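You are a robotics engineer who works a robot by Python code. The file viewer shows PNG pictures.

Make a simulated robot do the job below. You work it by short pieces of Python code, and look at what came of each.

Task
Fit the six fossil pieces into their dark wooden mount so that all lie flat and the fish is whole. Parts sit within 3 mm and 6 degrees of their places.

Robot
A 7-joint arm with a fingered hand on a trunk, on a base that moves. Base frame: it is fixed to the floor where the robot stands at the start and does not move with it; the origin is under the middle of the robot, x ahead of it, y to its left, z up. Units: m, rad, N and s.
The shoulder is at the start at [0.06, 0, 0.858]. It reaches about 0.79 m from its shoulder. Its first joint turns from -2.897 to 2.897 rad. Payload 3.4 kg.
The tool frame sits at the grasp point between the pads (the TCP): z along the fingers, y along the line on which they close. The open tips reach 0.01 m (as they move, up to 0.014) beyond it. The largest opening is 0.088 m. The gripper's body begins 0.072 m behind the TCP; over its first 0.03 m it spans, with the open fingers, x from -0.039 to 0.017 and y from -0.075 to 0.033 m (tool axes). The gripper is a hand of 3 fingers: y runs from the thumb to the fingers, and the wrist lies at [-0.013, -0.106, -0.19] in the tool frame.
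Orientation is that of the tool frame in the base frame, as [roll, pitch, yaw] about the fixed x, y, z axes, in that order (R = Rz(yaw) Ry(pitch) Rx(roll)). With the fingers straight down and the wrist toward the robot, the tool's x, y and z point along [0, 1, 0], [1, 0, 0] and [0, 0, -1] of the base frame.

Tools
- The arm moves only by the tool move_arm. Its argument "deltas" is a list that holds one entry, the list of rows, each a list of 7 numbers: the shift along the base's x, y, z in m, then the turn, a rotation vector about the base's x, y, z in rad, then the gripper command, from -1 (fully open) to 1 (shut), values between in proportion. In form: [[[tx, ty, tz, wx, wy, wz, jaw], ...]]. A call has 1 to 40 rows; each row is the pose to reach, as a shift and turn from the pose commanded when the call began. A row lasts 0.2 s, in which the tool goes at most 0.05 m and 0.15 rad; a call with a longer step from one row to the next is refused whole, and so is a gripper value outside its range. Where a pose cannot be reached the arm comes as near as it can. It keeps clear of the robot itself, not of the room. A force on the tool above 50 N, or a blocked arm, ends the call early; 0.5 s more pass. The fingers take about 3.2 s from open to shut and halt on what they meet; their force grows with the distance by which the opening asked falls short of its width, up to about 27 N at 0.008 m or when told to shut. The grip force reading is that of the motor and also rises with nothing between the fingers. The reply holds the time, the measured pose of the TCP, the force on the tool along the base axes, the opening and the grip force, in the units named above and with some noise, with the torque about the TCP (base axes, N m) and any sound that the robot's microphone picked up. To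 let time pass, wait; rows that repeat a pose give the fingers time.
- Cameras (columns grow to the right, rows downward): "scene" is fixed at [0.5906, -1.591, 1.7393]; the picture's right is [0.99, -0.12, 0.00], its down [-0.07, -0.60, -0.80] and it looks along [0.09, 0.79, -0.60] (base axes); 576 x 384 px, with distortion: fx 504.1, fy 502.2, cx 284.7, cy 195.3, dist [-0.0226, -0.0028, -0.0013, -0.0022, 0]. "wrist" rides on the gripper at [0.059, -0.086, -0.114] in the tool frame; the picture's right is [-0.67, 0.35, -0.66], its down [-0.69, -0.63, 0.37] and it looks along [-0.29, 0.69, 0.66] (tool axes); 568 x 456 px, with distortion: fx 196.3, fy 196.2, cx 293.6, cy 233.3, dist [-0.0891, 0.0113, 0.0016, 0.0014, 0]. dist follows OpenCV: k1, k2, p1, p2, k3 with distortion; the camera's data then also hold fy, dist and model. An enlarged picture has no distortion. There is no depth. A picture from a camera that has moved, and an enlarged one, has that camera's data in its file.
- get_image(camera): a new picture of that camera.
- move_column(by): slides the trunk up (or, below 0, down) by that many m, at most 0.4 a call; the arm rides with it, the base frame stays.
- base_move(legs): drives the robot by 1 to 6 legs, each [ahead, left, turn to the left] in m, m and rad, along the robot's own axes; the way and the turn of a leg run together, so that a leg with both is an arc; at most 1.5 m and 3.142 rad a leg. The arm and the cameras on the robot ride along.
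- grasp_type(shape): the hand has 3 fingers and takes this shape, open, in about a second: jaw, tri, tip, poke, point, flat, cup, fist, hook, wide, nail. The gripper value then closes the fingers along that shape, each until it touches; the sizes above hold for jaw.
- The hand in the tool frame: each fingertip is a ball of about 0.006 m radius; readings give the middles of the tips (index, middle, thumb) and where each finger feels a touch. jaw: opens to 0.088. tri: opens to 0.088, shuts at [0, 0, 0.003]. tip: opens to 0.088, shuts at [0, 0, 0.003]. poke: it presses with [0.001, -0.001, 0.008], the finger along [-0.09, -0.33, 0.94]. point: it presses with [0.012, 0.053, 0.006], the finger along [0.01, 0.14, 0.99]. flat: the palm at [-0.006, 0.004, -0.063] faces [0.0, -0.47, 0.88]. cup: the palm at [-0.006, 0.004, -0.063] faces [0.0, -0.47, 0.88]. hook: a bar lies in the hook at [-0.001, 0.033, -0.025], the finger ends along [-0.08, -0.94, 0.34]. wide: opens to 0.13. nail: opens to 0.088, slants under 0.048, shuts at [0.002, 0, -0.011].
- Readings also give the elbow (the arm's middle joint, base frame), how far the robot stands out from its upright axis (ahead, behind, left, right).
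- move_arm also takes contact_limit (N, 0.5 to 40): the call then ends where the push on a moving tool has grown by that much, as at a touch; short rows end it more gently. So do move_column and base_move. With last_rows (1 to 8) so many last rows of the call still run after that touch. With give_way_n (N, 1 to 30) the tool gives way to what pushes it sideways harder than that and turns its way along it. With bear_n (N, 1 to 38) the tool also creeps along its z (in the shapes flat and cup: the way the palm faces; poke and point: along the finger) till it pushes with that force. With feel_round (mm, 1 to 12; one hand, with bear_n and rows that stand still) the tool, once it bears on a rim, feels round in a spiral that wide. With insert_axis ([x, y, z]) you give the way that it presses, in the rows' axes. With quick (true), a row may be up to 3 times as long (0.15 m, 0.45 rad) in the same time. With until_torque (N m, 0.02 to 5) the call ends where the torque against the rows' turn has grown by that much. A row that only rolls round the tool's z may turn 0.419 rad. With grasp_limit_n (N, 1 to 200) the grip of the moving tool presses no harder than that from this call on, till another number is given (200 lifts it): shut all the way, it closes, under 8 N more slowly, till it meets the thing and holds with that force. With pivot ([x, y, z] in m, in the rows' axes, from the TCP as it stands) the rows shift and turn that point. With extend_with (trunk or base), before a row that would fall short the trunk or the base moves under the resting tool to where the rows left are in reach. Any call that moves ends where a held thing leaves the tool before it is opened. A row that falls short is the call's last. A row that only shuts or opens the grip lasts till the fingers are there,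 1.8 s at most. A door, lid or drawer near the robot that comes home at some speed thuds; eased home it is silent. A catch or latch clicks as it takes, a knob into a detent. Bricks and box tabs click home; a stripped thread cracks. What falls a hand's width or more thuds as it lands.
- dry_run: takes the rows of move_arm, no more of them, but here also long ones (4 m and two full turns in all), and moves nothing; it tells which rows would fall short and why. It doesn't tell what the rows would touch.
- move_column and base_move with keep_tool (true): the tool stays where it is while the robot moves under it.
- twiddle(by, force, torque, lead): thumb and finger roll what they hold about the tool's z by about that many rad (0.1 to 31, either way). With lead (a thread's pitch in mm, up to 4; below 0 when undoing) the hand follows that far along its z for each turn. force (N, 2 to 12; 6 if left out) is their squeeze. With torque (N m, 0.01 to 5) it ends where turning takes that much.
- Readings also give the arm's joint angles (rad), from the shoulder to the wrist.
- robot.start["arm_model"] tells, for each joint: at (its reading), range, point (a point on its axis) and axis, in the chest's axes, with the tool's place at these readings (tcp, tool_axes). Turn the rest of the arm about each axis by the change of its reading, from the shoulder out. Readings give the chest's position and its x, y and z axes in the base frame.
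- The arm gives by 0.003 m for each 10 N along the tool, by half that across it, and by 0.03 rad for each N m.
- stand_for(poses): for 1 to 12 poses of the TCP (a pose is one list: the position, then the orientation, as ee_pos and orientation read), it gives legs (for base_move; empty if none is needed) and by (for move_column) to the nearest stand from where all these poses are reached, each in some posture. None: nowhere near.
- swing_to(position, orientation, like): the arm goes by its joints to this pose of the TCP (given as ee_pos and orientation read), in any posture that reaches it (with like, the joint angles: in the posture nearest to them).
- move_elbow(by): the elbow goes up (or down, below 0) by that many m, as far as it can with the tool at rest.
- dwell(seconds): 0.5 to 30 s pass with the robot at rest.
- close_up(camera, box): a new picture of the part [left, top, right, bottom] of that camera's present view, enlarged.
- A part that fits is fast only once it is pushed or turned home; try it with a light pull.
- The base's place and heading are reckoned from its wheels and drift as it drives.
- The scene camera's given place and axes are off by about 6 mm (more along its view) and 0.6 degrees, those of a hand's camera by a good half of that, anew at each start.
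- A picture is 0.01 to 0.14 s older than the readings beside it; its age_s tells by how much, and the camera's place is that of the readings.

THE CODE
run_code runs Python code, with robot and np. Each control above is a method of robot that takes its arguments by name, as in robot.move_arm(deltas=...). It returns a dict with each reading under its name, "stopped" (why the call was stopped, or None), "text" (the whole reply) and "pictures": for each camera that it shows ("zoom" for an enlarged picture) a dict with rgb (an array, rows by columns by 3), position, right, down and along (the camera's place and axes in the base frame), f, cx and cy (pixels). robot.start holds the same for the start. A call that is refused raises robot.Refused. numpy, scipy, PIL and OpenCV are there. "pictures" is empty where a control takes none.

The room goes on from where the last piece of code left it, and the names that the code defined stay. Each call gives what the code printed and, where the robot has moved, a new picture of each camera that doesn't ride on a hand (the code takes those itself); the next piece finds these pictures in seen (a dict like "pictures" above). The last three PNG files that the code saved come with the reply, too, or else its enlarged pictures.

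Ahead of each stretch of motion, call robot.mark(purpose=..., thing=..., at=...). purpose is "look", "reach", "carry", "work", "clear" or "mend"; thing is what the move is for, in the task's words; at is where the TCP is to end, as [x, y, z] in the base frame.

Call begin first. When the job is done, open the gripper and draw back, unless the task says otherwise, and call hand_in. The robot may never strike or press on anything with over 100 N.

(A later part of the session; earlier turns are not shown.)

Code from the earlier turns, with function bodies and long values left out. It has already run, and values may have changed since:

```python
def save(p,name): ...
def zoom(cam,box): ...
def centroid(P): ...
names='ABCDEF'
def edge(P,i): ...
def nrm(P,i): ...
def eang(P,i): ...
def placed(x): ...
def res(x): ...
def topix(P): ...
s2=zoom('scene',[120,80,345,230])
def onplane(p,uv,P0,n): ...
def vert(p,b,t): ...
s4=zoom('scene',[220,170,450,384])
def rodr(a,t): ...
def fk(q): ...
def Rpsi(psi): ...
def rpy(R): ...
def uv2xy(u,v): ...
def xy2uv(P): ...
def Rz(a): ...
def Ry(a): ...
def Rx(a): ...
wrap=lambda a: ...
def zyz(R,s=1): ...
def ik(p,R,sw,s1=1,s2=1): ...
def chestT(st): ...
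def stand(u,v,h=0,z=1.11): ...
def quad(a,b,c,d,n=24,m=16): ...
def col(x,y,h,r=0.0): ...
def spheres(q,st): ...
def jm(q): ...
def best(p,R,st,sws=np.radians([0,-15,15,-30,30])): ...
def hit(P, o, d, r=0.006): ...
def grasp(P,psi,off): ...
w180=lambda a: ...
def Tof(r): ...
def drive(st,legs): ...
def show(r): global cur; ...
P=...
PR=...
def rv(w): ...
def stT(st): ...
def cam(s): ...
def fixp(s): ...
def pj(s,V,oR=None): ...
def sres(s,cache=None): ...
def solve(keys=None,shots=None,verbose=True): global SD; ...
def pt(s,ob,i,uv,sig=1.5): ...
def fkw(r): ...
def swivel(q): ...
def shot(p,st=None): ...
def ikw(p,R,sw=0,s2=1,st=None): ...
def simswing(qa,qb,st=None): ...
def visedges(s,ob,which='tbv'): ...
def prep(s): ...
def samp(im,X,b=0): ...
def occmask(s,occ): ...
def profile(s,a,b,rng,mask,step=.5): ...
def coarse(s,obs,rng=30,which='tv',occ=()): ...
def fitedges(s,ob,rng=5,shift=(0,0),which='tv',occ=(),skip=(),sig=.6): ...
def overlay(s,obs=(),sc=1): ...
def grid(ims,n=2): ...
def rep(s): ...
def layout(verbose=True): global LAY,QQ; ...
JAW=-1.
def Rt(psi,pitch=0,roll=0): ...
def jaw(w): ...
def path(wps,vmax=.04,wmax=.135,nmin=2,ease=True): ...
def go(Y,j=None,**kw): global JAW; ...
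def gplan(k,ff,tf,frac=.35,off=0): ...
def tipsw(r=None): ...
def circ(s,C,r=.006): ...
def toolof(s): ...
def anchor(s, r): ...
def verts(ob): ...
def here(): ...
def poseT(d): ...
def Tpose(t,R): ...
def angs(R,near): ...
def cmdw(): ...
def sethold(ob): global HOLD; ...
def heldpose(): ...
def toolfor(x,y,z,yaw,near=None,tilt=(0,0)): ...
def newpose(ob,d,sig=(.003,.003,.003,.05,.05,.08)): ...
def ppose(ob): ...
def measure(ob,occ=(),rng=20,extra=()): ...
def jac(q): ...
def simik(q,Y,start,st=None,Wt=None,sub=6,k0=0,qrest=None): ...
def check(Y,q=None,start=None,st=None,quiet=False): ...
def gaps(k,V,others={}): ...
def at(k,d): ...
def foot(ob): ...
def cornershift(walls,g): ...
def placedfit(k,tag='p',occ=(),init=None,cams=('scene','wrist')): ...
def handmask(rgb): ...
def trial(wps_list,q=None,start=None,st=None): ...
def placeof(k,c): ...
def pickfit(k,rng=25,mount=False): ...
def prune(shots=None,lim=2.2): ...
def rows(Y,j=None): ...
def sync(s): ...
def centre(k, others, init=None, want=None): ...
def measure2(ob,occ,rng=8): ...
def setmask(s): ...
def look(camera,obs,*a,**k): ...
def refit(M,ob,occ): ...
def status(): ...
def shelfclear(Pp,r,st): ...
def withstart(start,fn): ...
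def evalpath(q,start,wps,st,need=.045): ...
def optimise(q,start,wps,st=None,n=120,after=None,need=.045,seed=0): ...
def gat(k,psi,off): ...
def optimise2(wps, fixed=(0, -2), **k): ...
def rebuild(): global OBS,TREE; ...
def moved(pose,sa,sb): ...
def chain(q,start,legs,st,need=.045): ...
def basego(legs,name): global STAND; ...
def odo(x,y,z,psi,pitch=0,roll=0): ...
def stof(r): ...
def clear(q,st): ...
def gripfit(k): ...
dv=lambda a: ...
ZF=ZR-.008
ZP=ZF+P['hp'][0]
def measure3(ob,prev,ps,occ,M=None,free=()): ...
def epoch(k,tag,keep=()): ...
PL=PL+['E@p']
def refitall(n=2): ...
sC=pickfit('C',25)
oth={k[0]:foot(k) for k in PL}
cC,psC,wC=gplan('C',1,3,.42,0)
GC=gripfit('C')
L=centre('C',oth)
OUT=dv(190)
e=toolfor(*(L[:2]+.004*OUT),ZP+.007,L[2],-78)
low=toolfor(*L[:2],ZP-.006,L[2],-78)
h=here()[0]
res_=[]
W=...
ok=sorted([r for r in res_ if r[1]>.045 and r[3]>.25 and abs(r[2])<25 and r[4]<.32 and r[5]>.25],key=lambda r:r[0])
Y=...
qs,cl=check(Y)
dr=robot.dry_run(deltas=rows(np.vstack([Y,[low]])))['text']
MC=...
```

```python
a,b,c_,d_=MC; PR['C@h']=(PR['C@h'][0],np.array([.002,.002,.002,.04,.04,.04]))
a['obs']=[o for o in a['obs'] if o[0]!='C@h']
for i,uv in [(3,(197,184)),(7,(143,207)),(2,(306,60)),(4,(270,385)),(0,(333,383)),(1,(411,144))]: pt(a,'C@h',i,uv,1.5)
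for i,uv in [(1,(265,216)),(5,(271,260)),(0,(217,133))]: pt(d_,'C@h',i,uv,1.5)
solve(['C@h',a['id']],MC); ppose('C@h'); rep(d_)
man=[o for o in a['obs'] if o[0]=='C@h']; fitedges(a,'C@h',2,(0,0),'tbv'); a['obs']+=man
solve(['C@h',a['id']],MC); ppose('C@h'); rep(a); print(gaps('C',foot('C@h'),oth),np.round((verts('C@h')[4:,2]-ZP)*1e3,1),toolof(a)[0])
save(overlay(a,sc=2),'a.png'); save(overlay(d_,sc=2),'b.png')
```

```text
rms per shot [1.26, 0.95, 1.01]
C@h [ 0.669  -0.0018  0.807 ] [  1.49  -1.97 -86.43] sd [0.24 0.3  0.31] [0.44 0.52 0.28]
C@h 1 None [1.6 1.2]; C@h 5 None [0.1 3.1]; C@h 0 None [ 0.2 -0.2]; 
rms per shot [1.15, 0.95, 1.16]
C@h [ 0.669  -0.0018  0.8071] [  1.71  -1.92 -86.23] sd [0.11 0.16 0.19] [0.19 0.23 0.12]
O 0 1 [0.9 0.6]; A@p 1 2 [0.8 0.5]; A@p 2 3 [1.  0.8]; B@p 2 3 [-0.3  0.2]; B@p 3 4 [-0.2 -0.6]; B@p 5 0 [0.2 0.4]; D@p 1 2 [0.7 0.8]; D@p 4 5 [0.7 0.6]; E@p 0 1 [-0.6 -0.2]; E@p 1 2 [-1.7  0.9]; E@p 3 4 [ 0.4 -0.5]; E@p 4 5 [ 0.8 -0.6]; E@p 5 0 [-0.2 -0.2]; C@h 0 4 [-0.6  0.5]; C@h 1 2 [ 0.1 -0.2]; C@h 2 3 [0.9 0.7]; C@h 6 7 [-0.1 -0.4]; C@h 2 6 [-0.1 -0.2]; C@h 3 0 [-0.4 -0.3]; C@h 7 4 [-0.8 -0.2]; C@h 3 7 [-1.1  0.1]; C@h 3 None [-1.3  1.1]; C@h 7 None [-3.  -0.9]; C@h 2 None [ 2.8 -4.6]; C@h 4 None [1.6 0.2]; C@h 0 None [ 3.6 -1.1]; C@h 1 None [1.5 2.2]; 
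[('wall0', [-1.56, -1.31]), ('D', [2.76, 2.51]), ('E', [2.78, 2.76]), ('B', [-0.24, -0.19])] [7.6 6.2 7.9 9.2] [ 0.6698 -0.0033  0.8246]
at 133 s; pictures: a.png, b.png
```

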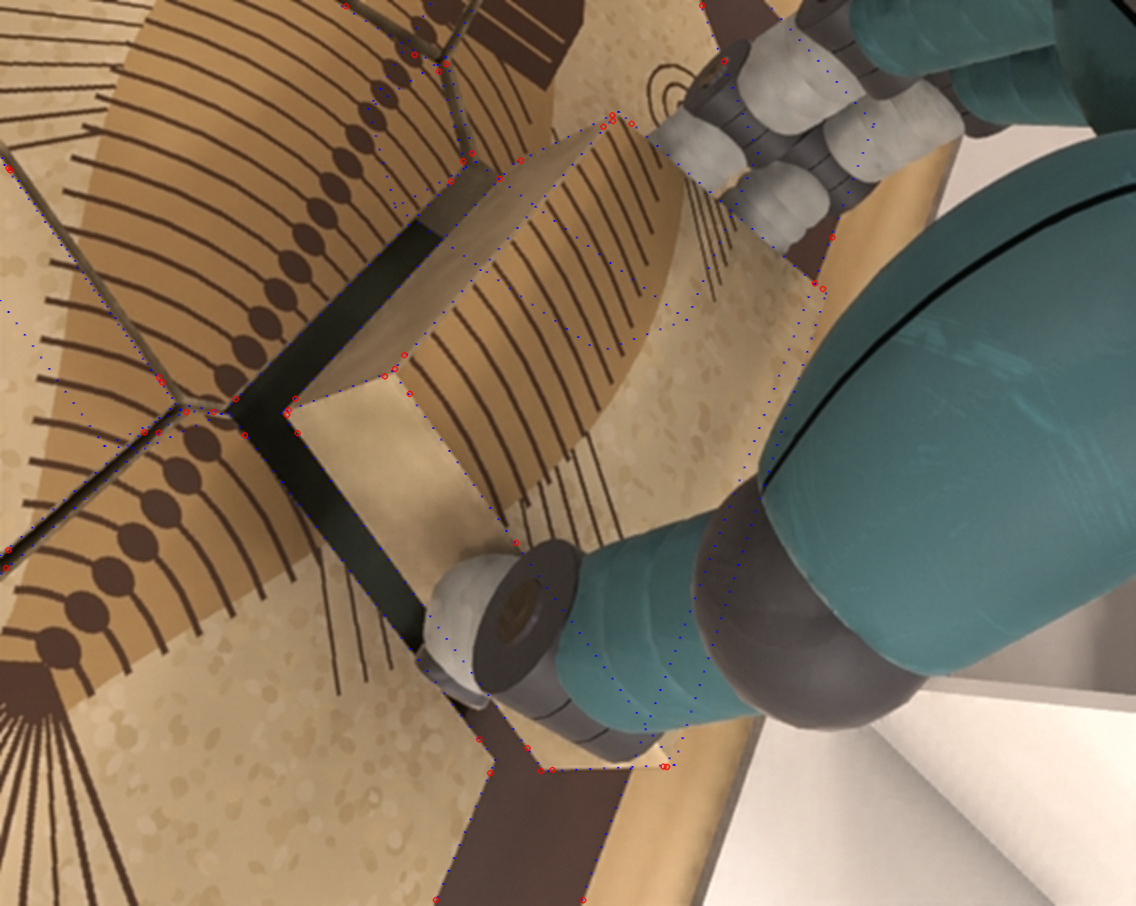

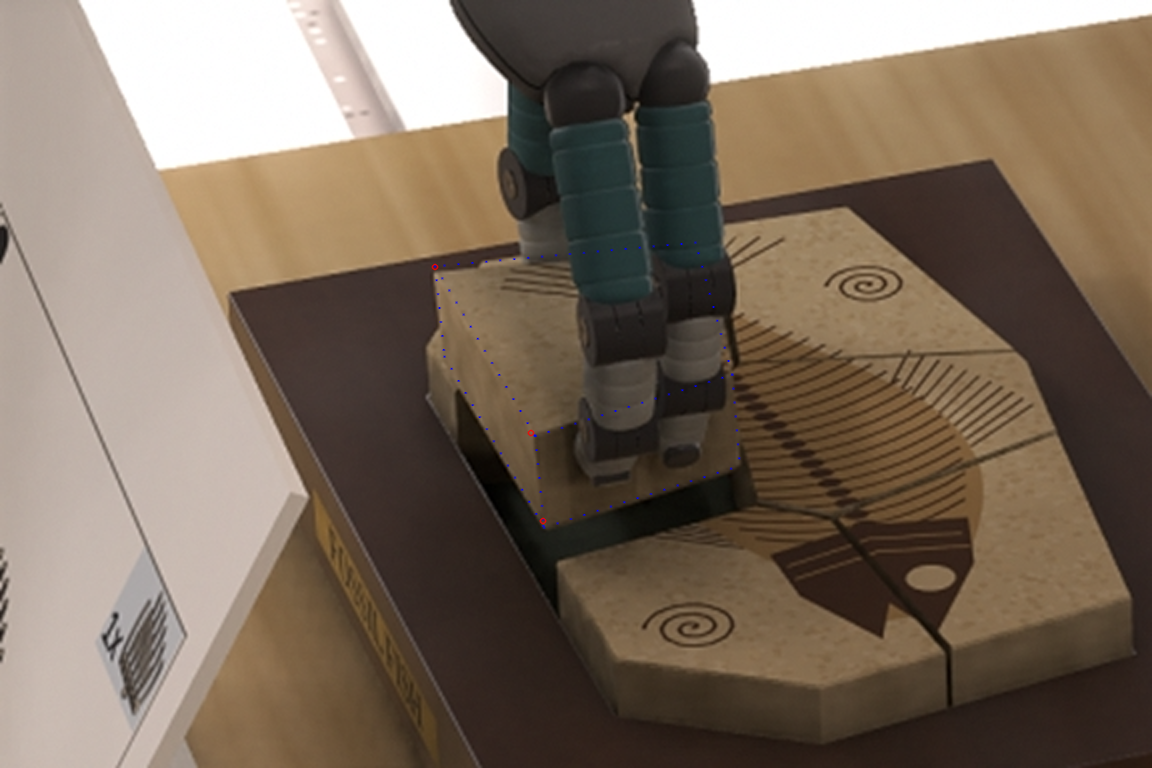

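```python
a['obs']=[o for o in a['obs'] if not(o[0]=='C@h' and o[2] is None)]; solve(['C@h',a['id']],MC,False); ppose('C@h'); sync(a); sethold('C@h')
g=L[:2]+.0052*OUT+[0,.0003]; print(gaps('C',at('C',np.r_[g,L[2]]),oth)); d=P['C@h']
Y=np.array([toolfor(*(d[:2]+(g-d[:2])*f),z,L[2],tilt=d[3:5]*t_) for f,z,t_ in [(.6,ZP+.006,.5),(1,ZP+.003,.1),(1,ZP+.0005,.1),(1,ZP-.002,.1),(1,ZP-.004,.1)]]); check(Y)
go(Y,contact_limit=2.5)
def tight(M,ob,free=()):
    a=M[0]; PR[ob]=(PR[ob][0],np.array([.001,.001,.001,.02,.02,.02]))
    for it in range(2): fitedges(a,ob,2.5,(0,0),'t'); solve([ob,a['id'],*free],M,False)
    ppose(ob); print(gaps(ob[0],foot(ob),{o[0]:foot(o) for o in PL}))
MC2=measure3('C@i','C@h',MC[0],PL); rep(MC2[0])
```

```text
C@h [ 0.669  -0.0018  0.8072] [  1.67  -1.78 -86.24] sd [0.12 0.17 0.19] [0.21 0.25 0.13]
[('wall0', [-4.66, -4.55]), ('D', [2.35, 2.05]), ('E', [5.78, 5.65]), ('B', [1.41, 1.39])]
5 rows; swivel [0, 0, 0, 0, 0]
 clear [51, 50, 48, 47, 46] jm 0.50 minq4 1.38 maxdq 0.02 end [-0.63  1.05  0.    1.38 -0.56  1.22  2.5 ] tcp clear 0.097
time_s: 134.2
ee_pos: [0.6682, -0.002, 0.8123]
orientation: [3.122, 0.037, 0.2]
ft_force: [-0.2, 0.8, -0.9]
moment: [-0.03, -0.02, 0.01]
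gripper_width: 0.0514
grasp_force: 8.9
shape: jaw
fingertips: [[0.0043, 0.0309, 0.0039], [-0.0091, 0.0333, 0.0022], [0.0003, -0.0331, 0.0022]]
touch: [[0.0057, 0.0278, 0.0031], [-0.01, 0.0305, 0.0031], [-0.0014, -0.0287, 0.0024]]
joint angles: [-0.627, 1.044, 0.0, 1.388, -0.555, 1.21, 2.492]
elbow: [0.4841, -0.0587, 1.2167]
joints allow a turn about the tool's z of: [1.222, -1.222]
trunk travel left (down, up): [-0.587, 0.003]
robot x, y, heading: [0.2525, -0.2446, 0.172]
stands out: [0.529, 0.274, 0.337, 0.275]
chest position: [0.254, -0.2431, 1.1127]
chest axes: [[0.9849, 0.1733, 0.0], [-0.1733, 0.9849, -0.0011], [-0.0002, 0.0011, 1.0]]
err mm [-0.  -1.  -0.5] deg [0.18 0.16 0.18] swivel 0 clear 0.046
rms per shot [0.99, 0.96, 1.33]
C@i [ 0.6659 -0.0041  0.7946] [  0.1   -0.59 -86.24] sd [0.19 0.2  0.17] [0.31 0.36 0.19]
in-hand carry-over [ 0.6659 -0.0036  0.7952] expected [ 0.6662 -0.0034  0.7955] [  0.17  -0.18 -86.33]
[('wall0', [-5.12, -4.9]), ('D', [1.77, 1.53]), ('E', [6.05, 6.0]), ('B', [2.06, 2.12])]
corner heights over neighbours [-5.1 -5.1 -4.7 -4.6]
O 0 1 [0.9 0.5]; A@p 1 2 [0.9 0.8]; A@p 2 3 [0.9 0.9]; B@p 2 3 [-0.3 -0. ]; B@p 4 5 [0.4 0.9]; B@p 5 0 [0.2 0.3]; D@p 1 2 [0.9 1.3]; D@p 4 5 [0.2 0.3]; E@p 0 1 [-1.3 -0.3]; E@p 3 4 [ 0.5 -0.4]; E@p 4 5 [-0.4  0.5]; E@p 5 0 [-0.3 -0.3]; C@i 2 3 [0.2 0.2]; C@i 3 0 [-0.3  0.2];
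at 134 s; pictures: scene, a.png
```

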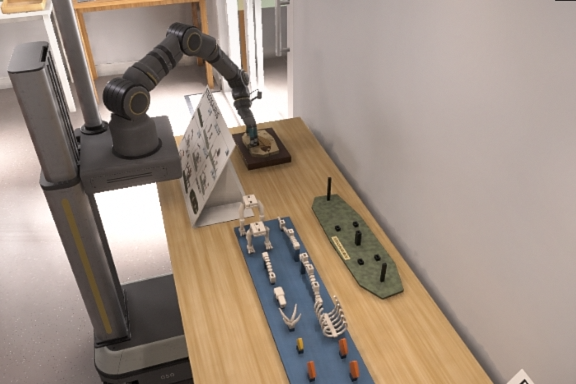

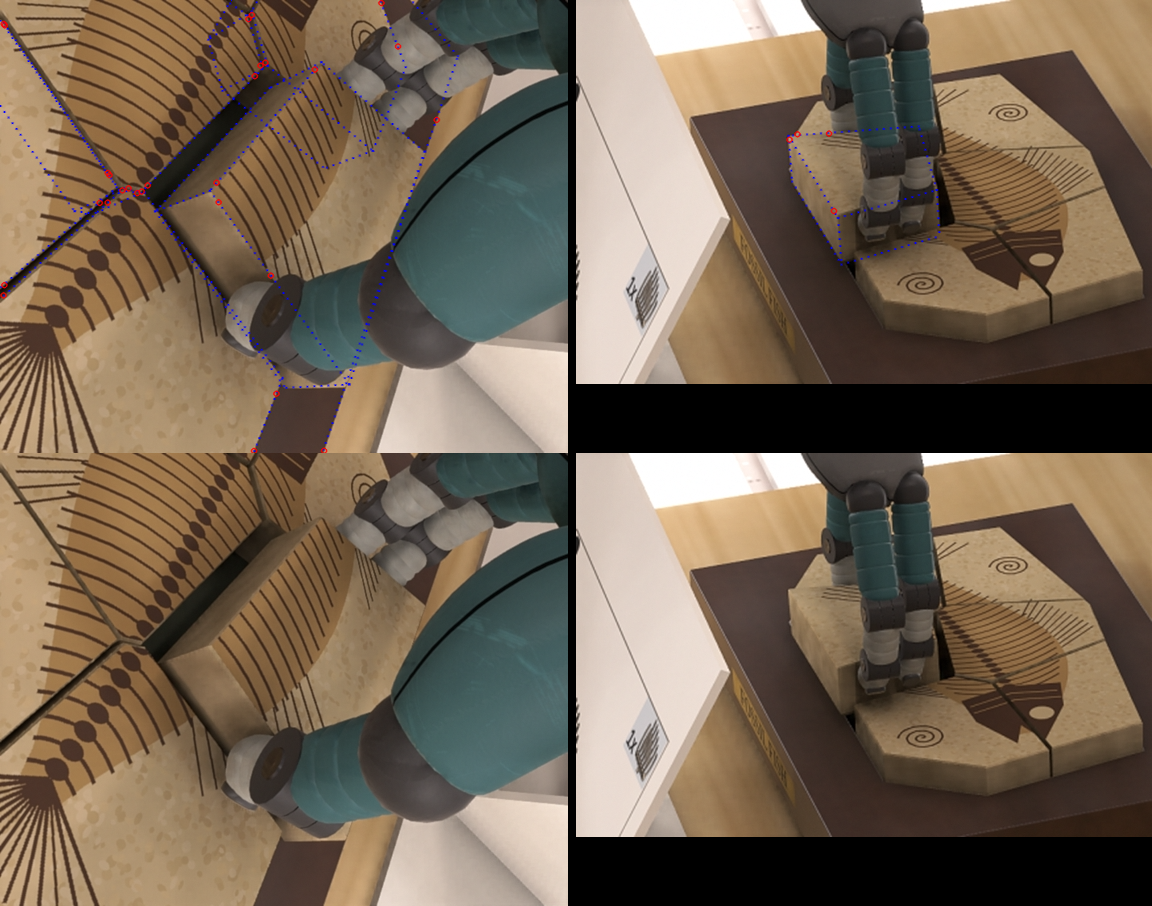

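```python
sync(MC2[0]); sethold('C@i'); d=P['C@i']; g=L[:2]-.0009*OUT+[0,.0002]; print(gaps('C',at('C',np.r_[g,d[5]]),oth))
Y=np.array([toolfor(*(d[:2]+(g-d[:2])*f),d[2]+dz,d[5],tilt=d[3:5]) for f,dz in [(.25,0),(.55,0),(.78,-.0002),(.92,-.0005),(1,-.0009)]])
go(Y,contact_limit=3); epoch('E','p0'); MC3=measure3('C@d','C@i',MC2[0],PL,free=['E@p']); rep(MC3[0]); status()
save(zoom('scene',[238,130,274,154]),'b.png')
```

```text
[('wall0', [1.36, 1.57]), ('D', [1.04, 0.8]), ('E', [-0.31, -0.36]), ('B', [0.32, 0.38])]
time_s: 135.5
ee_pos: [0.6743, 0.0004, 0.8117]
orientation: [3.122, 0.037, 0.2]
ft_force: [-1.1, -0.4, -0.5]
moment: [0.01, -0.03, 0.0]
gripper_width: 0.0512
grasp_force: 9.5
shape: jaw
fingertips: [[0.0043, 0.0309, 0.0039], [-0.0091, 0.0333, 0.0022], [0.0003, -0.0331, 0.0022]]
touch: [[0.0051, 0.0268, 0.0029], [-0.01, 0.0287, 0.0033], [-0.0015, -0.029, 0.0024]]
joint angles: [-0.62, 1.063, -0.003, 1.349, -0.555, 1.222, 2.475]
elbow: [0.4836, -0.056, 1.207]
joints allow a turn about the tool's z of: [1.047, -1.396]
trunk travel left (down, up): [-0.587, 0.003]
robot x, y, heading: [0.2525, -0.2446, 0.172]
stands out: [0.536, 0.274, 0.337, 0.275]
chest position: [0.2539, -0.2431, 1.1127]
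chest axes: [[0.9849, 0.1733, 0.0001], [-0.1733, 0.9849, -0.0011], [-0.0003, 0.0011, 1.0]]
err mm [ 0.2 -0.1  0. ] deg [0.18 0.16 0.18] swivel -0 clear 0.050
rms per shot [1.06, 1.15, 1.66]
C@d [ 0.6724 -0.0029  0.7935] [  0.11  -0.21 -86.07] sd [0.16 0.16 0.14] [0.2  0.31 0.18]
in-hand carry-over [ 0.6725 -0.0028  0.7938] expected [ 0.6722 -0.0024  0.7937] [  0.1   -0.59 -86.24]
[('wall0', [1.4, 1.81]), ('D', [0.45, 0.34]), ('E', [0.12, -0.11]), ('B', [0.7, 0.91])]
corner heights over neighbours [-6.  -6.1 -5.9 -5.8]
O 0 1 [0.8 0.1]; A@p 1 2 [0.7 0.1]; A@p 2 3 [0.9 0.4]; B@p 2 3 [-0.4 -0.1]; B@p 5 0 [0.6 0.2]; D@p 1 2 [1.  1.3]; D@p 4 5 [ 1.6 -0.2]; E@p 0 1 [0.2 0.1]; E@p 3 4 [-0.  -0.2]; C@d 1 2 [ 0.6 -1.1]; C@d 2 3 [-0.4  0.2]; C@d 3 0 [-0.1  0. ]; 
A off mm [0.09 0.35] deg 0.03 [('wall5', [0.18, 0.05]), ('wall4', [0.16, 0.1]), ('E', [0.14, 0.06]), ('B', [1.7, 1.13])]
B off mm [-0.41 -0.25] deg 0.42 [('wall0', [-0.09, 0.18]), ('wall6', [-0.3, 0.34]), ('wall5', [0.47, 0.65]), ('A', [1.12, 1.69]), ('E', [0.14, -0.2])]
D off mm [-0.01 -0.15] deg -0.09 [('wall2', [0.25, 0.02]), ('wall1', [0.49, 0.24]), ('wall0', [0.22, 0.4]), ('F', [1.29, 0.74]), ('E', [2.11, 2.18])]
E off mm [0.13 1.18] deg 0.48 [('wall3', [-0.05, 0.57]), ('F', [1.77, 2.1]), ('D', [2.18, 2.11]), ('A', [0.06, 0.14]), ('B', [-0.29, 0.06])]
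F off mm [-0.02 -0.06] deg 0.26 [('wall3', [0.34, 0.62]), ('wall2', [0.34, 0.38]), ('D', [0.74, 1.28]), ('E', [2.09, 1.76])]
at 136 s; pictures: scene, a.png, b.png
```

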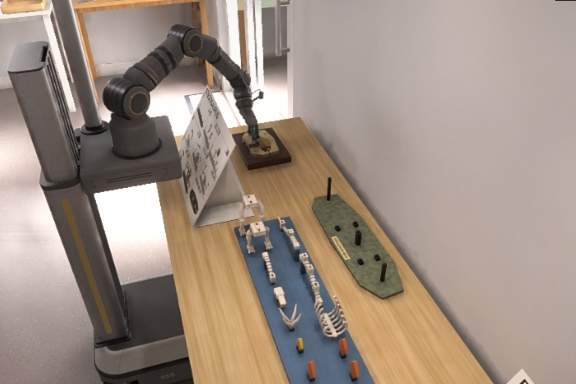

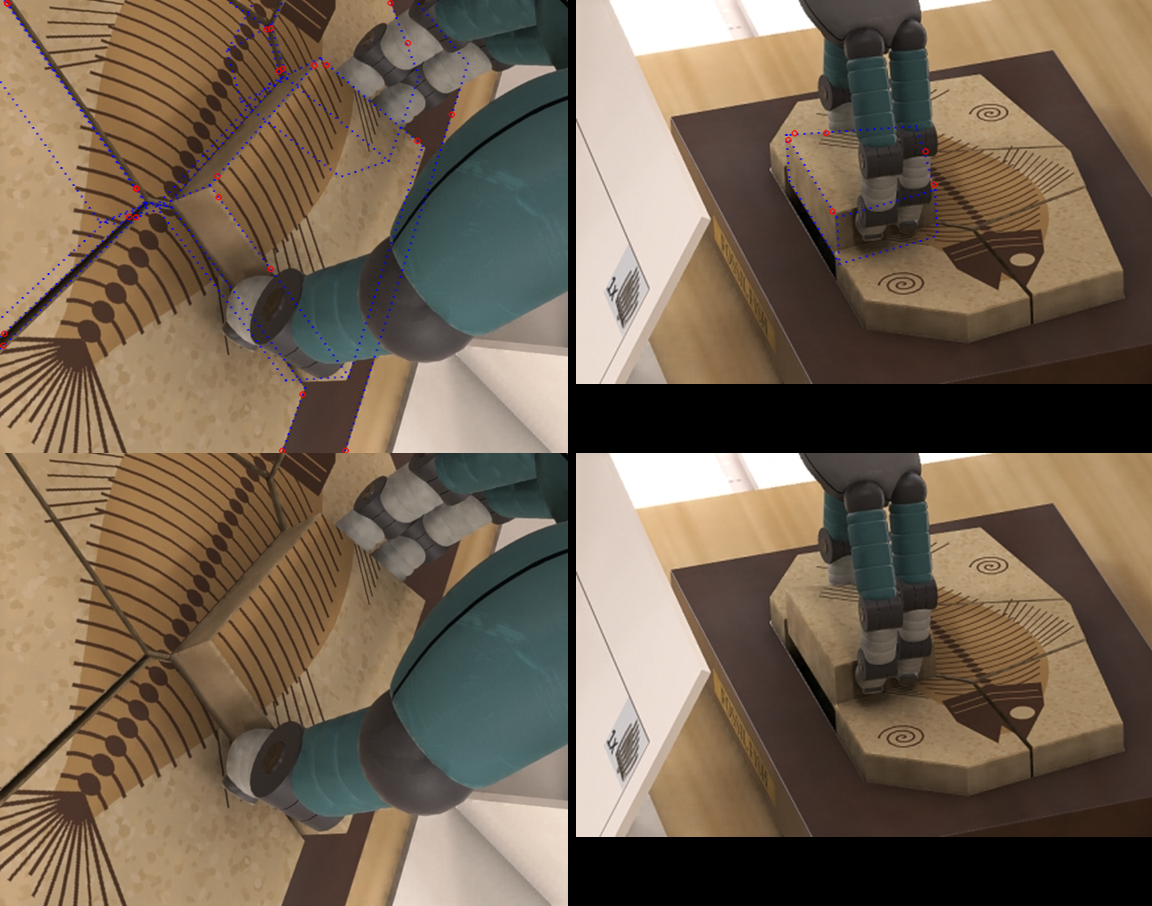

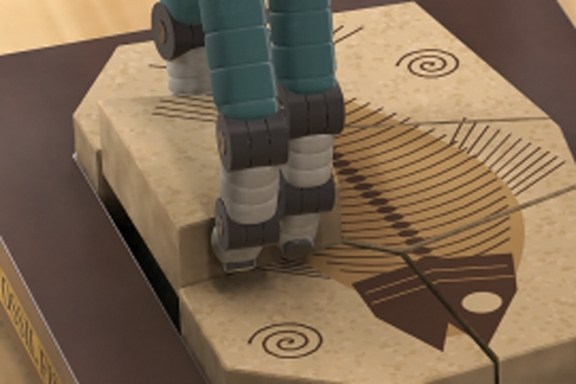

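```python
h=here()[0]; a=h.copy(); a[0]-=.0004
go(np.array([a,a]),np.array([1.,jaw(.068)]))
z1=zoom('scene',[238,130,286,162]); z2=look('wrist',PL,1.05); save(grid([z1['rgb'],z2['p']['rgb']]),'a.png')
```

```text
time_s: 136.8
ee_pos: [0.6742, 0.0002, 0.8113]
orientation: [3.122, 0.037, 0.2]
ft_force: [0.1, 0.1, -0.1]
moment: [0.01, -0.05, -0.01]
gripper_width: 0.0677
grasp_force: 0.0
shape: jaw
fingertips: [[0.0042, 0.0391, 0.0033], [-0.0095, 0.0396, 0.0031], [0.0011, -0.0406, 0.0032]]
joint angles: [-0.62, 1.063, -0.003, 1.353, -0.555, 1.22, 2.477]
elbow: [0.4836, -0.056, 1.207]
joints allow a turn about the tool's z of: [1.047, -1.396]
trunk travel left (down, up): [-0.587, 0.003]
robot x, y, heading: [0.2525, -0.2446, 0.172]
stands out: [0.535, 0.274, 0.337, 0.275]
chest position: [0.2539, -0.2431, 1.1127]
chest axes: [[0.9849, 0.1733, 0.0001], [-0.1733, 0.9849, -0.0011], [-0.0003, 0.0011, 1.0]]
err mm [ 0.5 -0.3 -0.4] deg [0.18 0.16 0.18] swivel -0 clear 0.049
at 137 s; pictures: scene, a.png
```

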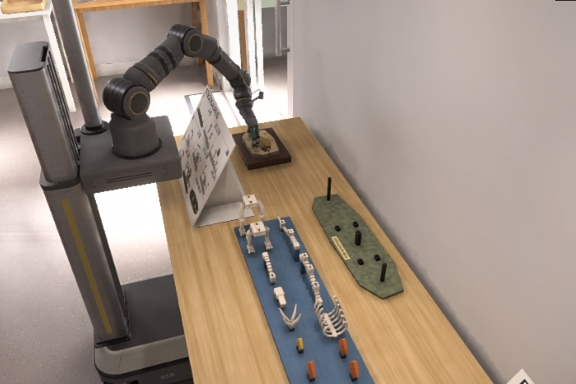

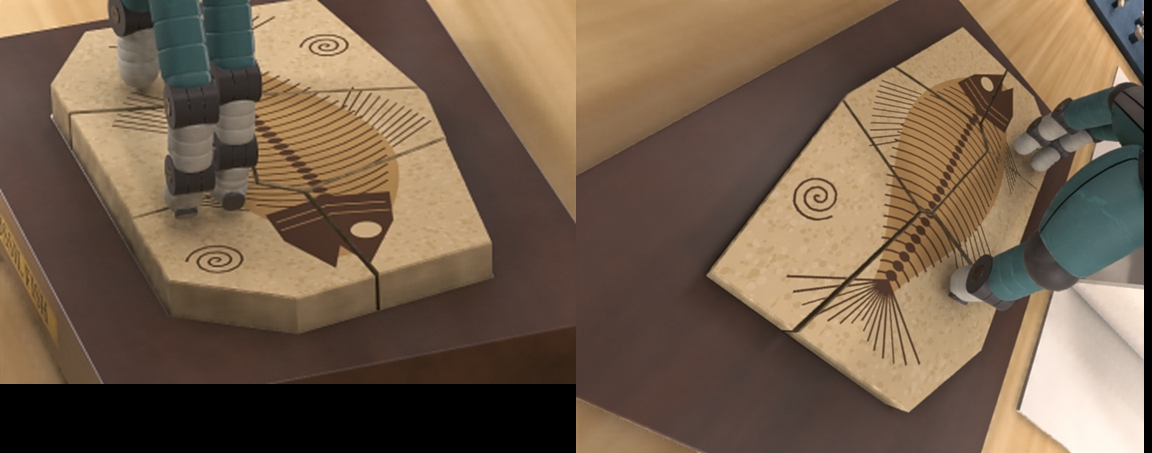

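```python
CARRY=False; h=here()[0]; b=h.copy(); b[2]=.87; b2_=h.copy(); b2_[:3]=[.70,-.02,.97]
Y=path([b,b2_],vmax=.04); qs,cl=check(Y)
robot.mark(purpose='clear',thing='fossil fish in its mount',at=[float(x) for x in b2_[:3]])
go(Y,np.r_[JAW,np.linspace(JAW,-1,len(Y)-1)])
for k in 'ABDEF': epoch(k,'p1')
P['C@p']=L.copy(); PR['C@p']=(L.copy(),np.array([.002,.002,.04])); PL=PL+['C@p']
RB=refitall(3); status()
for k in names:
    d=P[k+'@p']; ob=k+'@z'; newpose(ob,[d[0],d[1],ZF,0,0,d[2]],(.003,.003,.003,.06,.06,.06))
    ss=[{**s,'obs':[(ob,)+o[1:] for o in s['obs'] if o[0]==k+'@p']} for s in RB]; solve([ob],ss,False)
    print(k,'height over floor mm %.2f'%((P[ob][2]-ZF)*1e3),'tilt',np.round(np.degrees(P[ob][3:5]),1),'sd',np.round(np.degrees(SD[ob][3:5]),1))
save(grid([RB[0]['p']['rgb'],RB[1]['p']['rgb']]),'a.png')
Sn=robot.get_image(camera='scene')['pictures']['scene']; s4n=zoom('scene',[220,170,450,384]); s2n=zoom('scene',[120,80,345,230])
save(grid([s4['rgb'],s4n['rgb'],s2['rgb'],s2n['rgb']]),'b.png')
```

```text
6 rows; swivel [0, 0, 0, 0, 0, 0]
 clear [56, 72, 95, 104, 116, 123] jm 0.53 minq4 1.37 maxdq 0.09 end [-0.56  0.72 -0.01  1.39 -0.55  1.46  2.27] tcp clear 0.107
time_s: 138.6
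ee_pos: [0.6988, -0.0201, 0.9703]
orientation: [3.122, 0.037, 0.2]
ft_force: [0.2, -0.5, -0.6]
moment: [-0.01, 0.01, 0.02]
gripper_width: 0.0861
grasp_force: 0.1
shape: jaw
fingertips: [[0.0048, 0.0486, 0.0017], [-0.009, 0.0497, 0.0024], [-0.0005, -0.0492, 0.0009]]
joint angles: [-0.576, 0.712, -0.035, 1.396, -0.531, 1.449, 2.257]
elbow: [0.4573, -0.1033, 1.2877]
joints allow a turn about the tool's z of: [1.222, -1.745]
trunk travel left (down, up): [-0.587, 0.003]
robot x, y, heading: [0.2525, -0.2446, 0.172]
stands out: [0.556, 0.274, 0.314, 0.275]
chest position: [0.2539, -0.2432, 1.1127]
chest axes: [[0.9849, 0.1733, 0.0001], [-0.1733, 0.9849, -0.001], [-0.0003, 0.001, 1.0]]
err mm [-1.2 -0.1  0.3] deg [0.18 0.16 0.18] swivel -1 clear 0.123
rms per shot [0.56, 0.87, 0.62]
rms per shot [0.76, 0.89, 0.63]
rms per shot [0.76, 0.93, 0.62]
A off mm [0.17 0.37] deg 0.14 [('wall5', [0.15, 0.07]), ('wall4', [0.01, 0.08]), ('E', [0.0, 0.11]), ('B', [1.73, 1.29])]
B off mm [-0.44 -0.02] deg 0.40 [('wall0', [-0.07, 0.2]), ('wall6', [-0.41, 0.22]), ('wall5', [0.25, 0.42]), ('C', [0.42, 0.05]), ('A', [1.29, 1.73]), ('E', [0.34, 0.0])]
C off mm [-0.05  0.67] deg 0.46 [('wall0', [0.26, 0.84]), ('D', [2.07, 1.94]), ('E', [1.36, 1.33]), ('B', [0.05, 0.41])]
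D off mm [-0.04 -0.57] deg 0.08 [('wall2', [-0.13, -0.29]), ('wall1', [0.04, -0.1]), ('wall0', [0.02, 0.31]), ('F', [1.56, 1.24]), ('E', [2.6, 2.74]), ('C', [1.94, 2.07])]
E off mm [0.25 1.26] deg 0.40 [('wall3', [-0.16, 0.41]), ('F', [1.77, 2.09]), ('D', [2.74, 2.61]), ('C', [1.33, 1.36]), ('A', [0.11, -0.0]), ('B', [-0.09, 0.26])]
F off mm [0.2 0.1] deg 0.18 [('wall3', [0.14, 0.34]), ('wall2', [0.44, 0.42]), ('D', [1.23, 1.56]), ('E', [2.08, 1.76])]
A height over floor mm 0.10 tilt [-0.4  0.1] sd [0.2 0.3]
B height over floor mm -0.03 tilt [-0.5 -0.3] sd [0.2 0.3]
C height over floor mm 0.10 tilt [0.3 0. ] sd [0.2 0.3]
D height over floor mm -0.01 tilt [-0.3  0.2] sd [0.2 0.2]
E height over floor mm 0.29 tilt [0.1 0.4] sd [0.3 0.3]
F height over floor mm -0.05 tilt [-0.1 -0.3] sd [0.2 0.3]
at 139 s; pictures: scene, a.png, b.png
```

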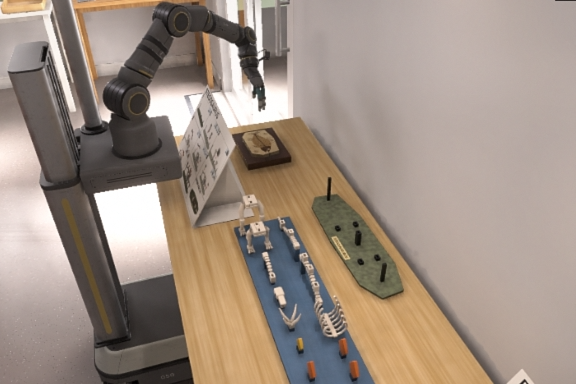

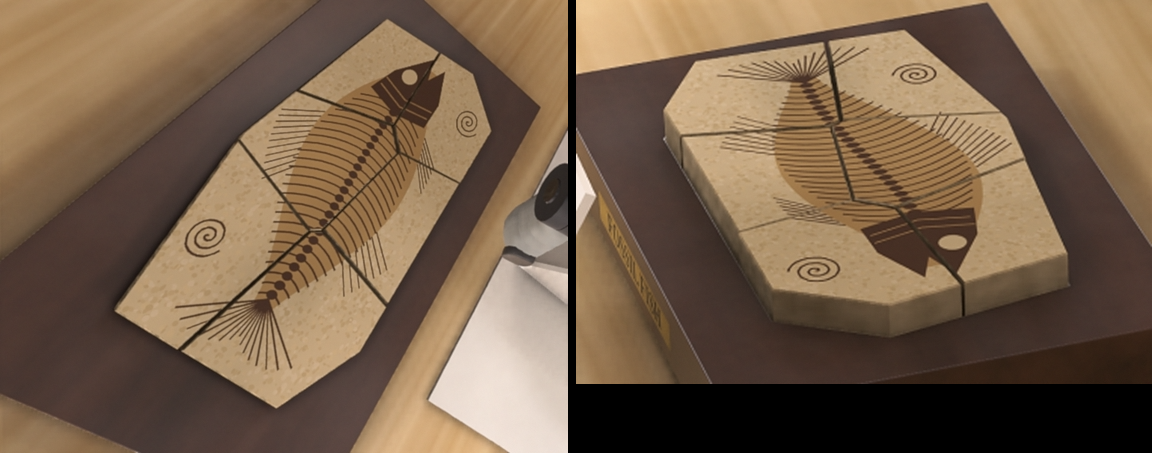

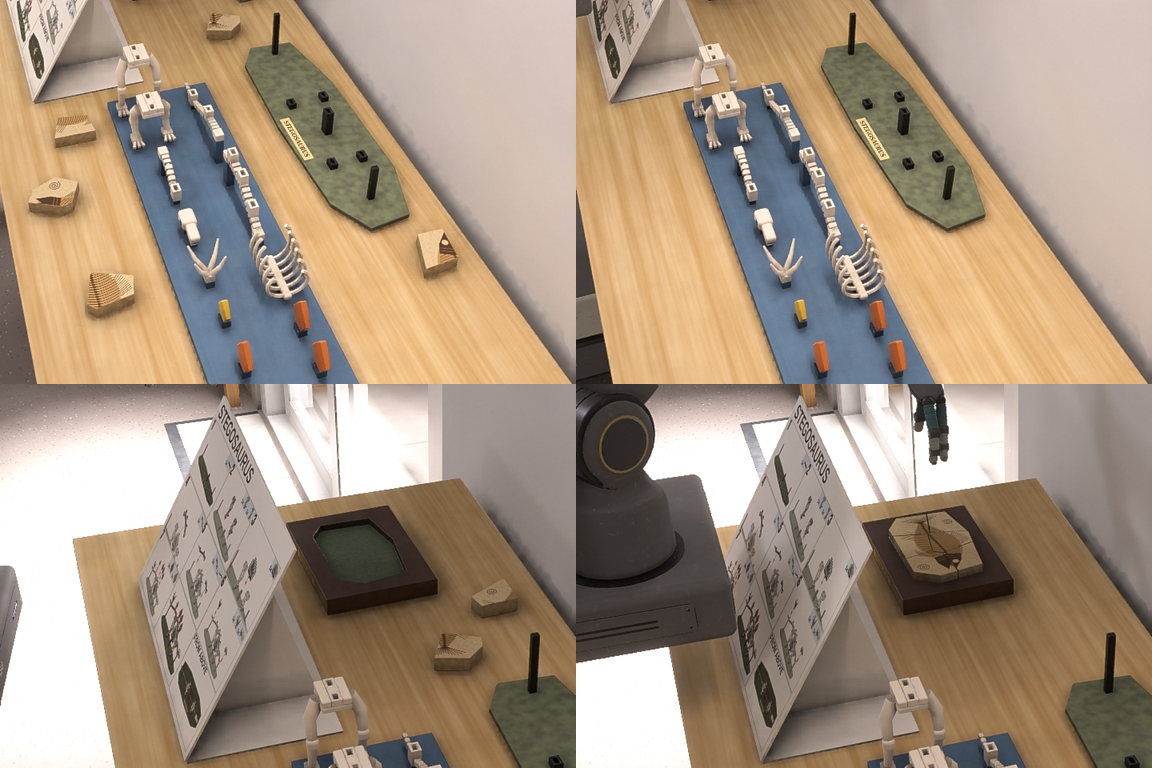

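Request:
hand_in()

```text
Handed in.
```

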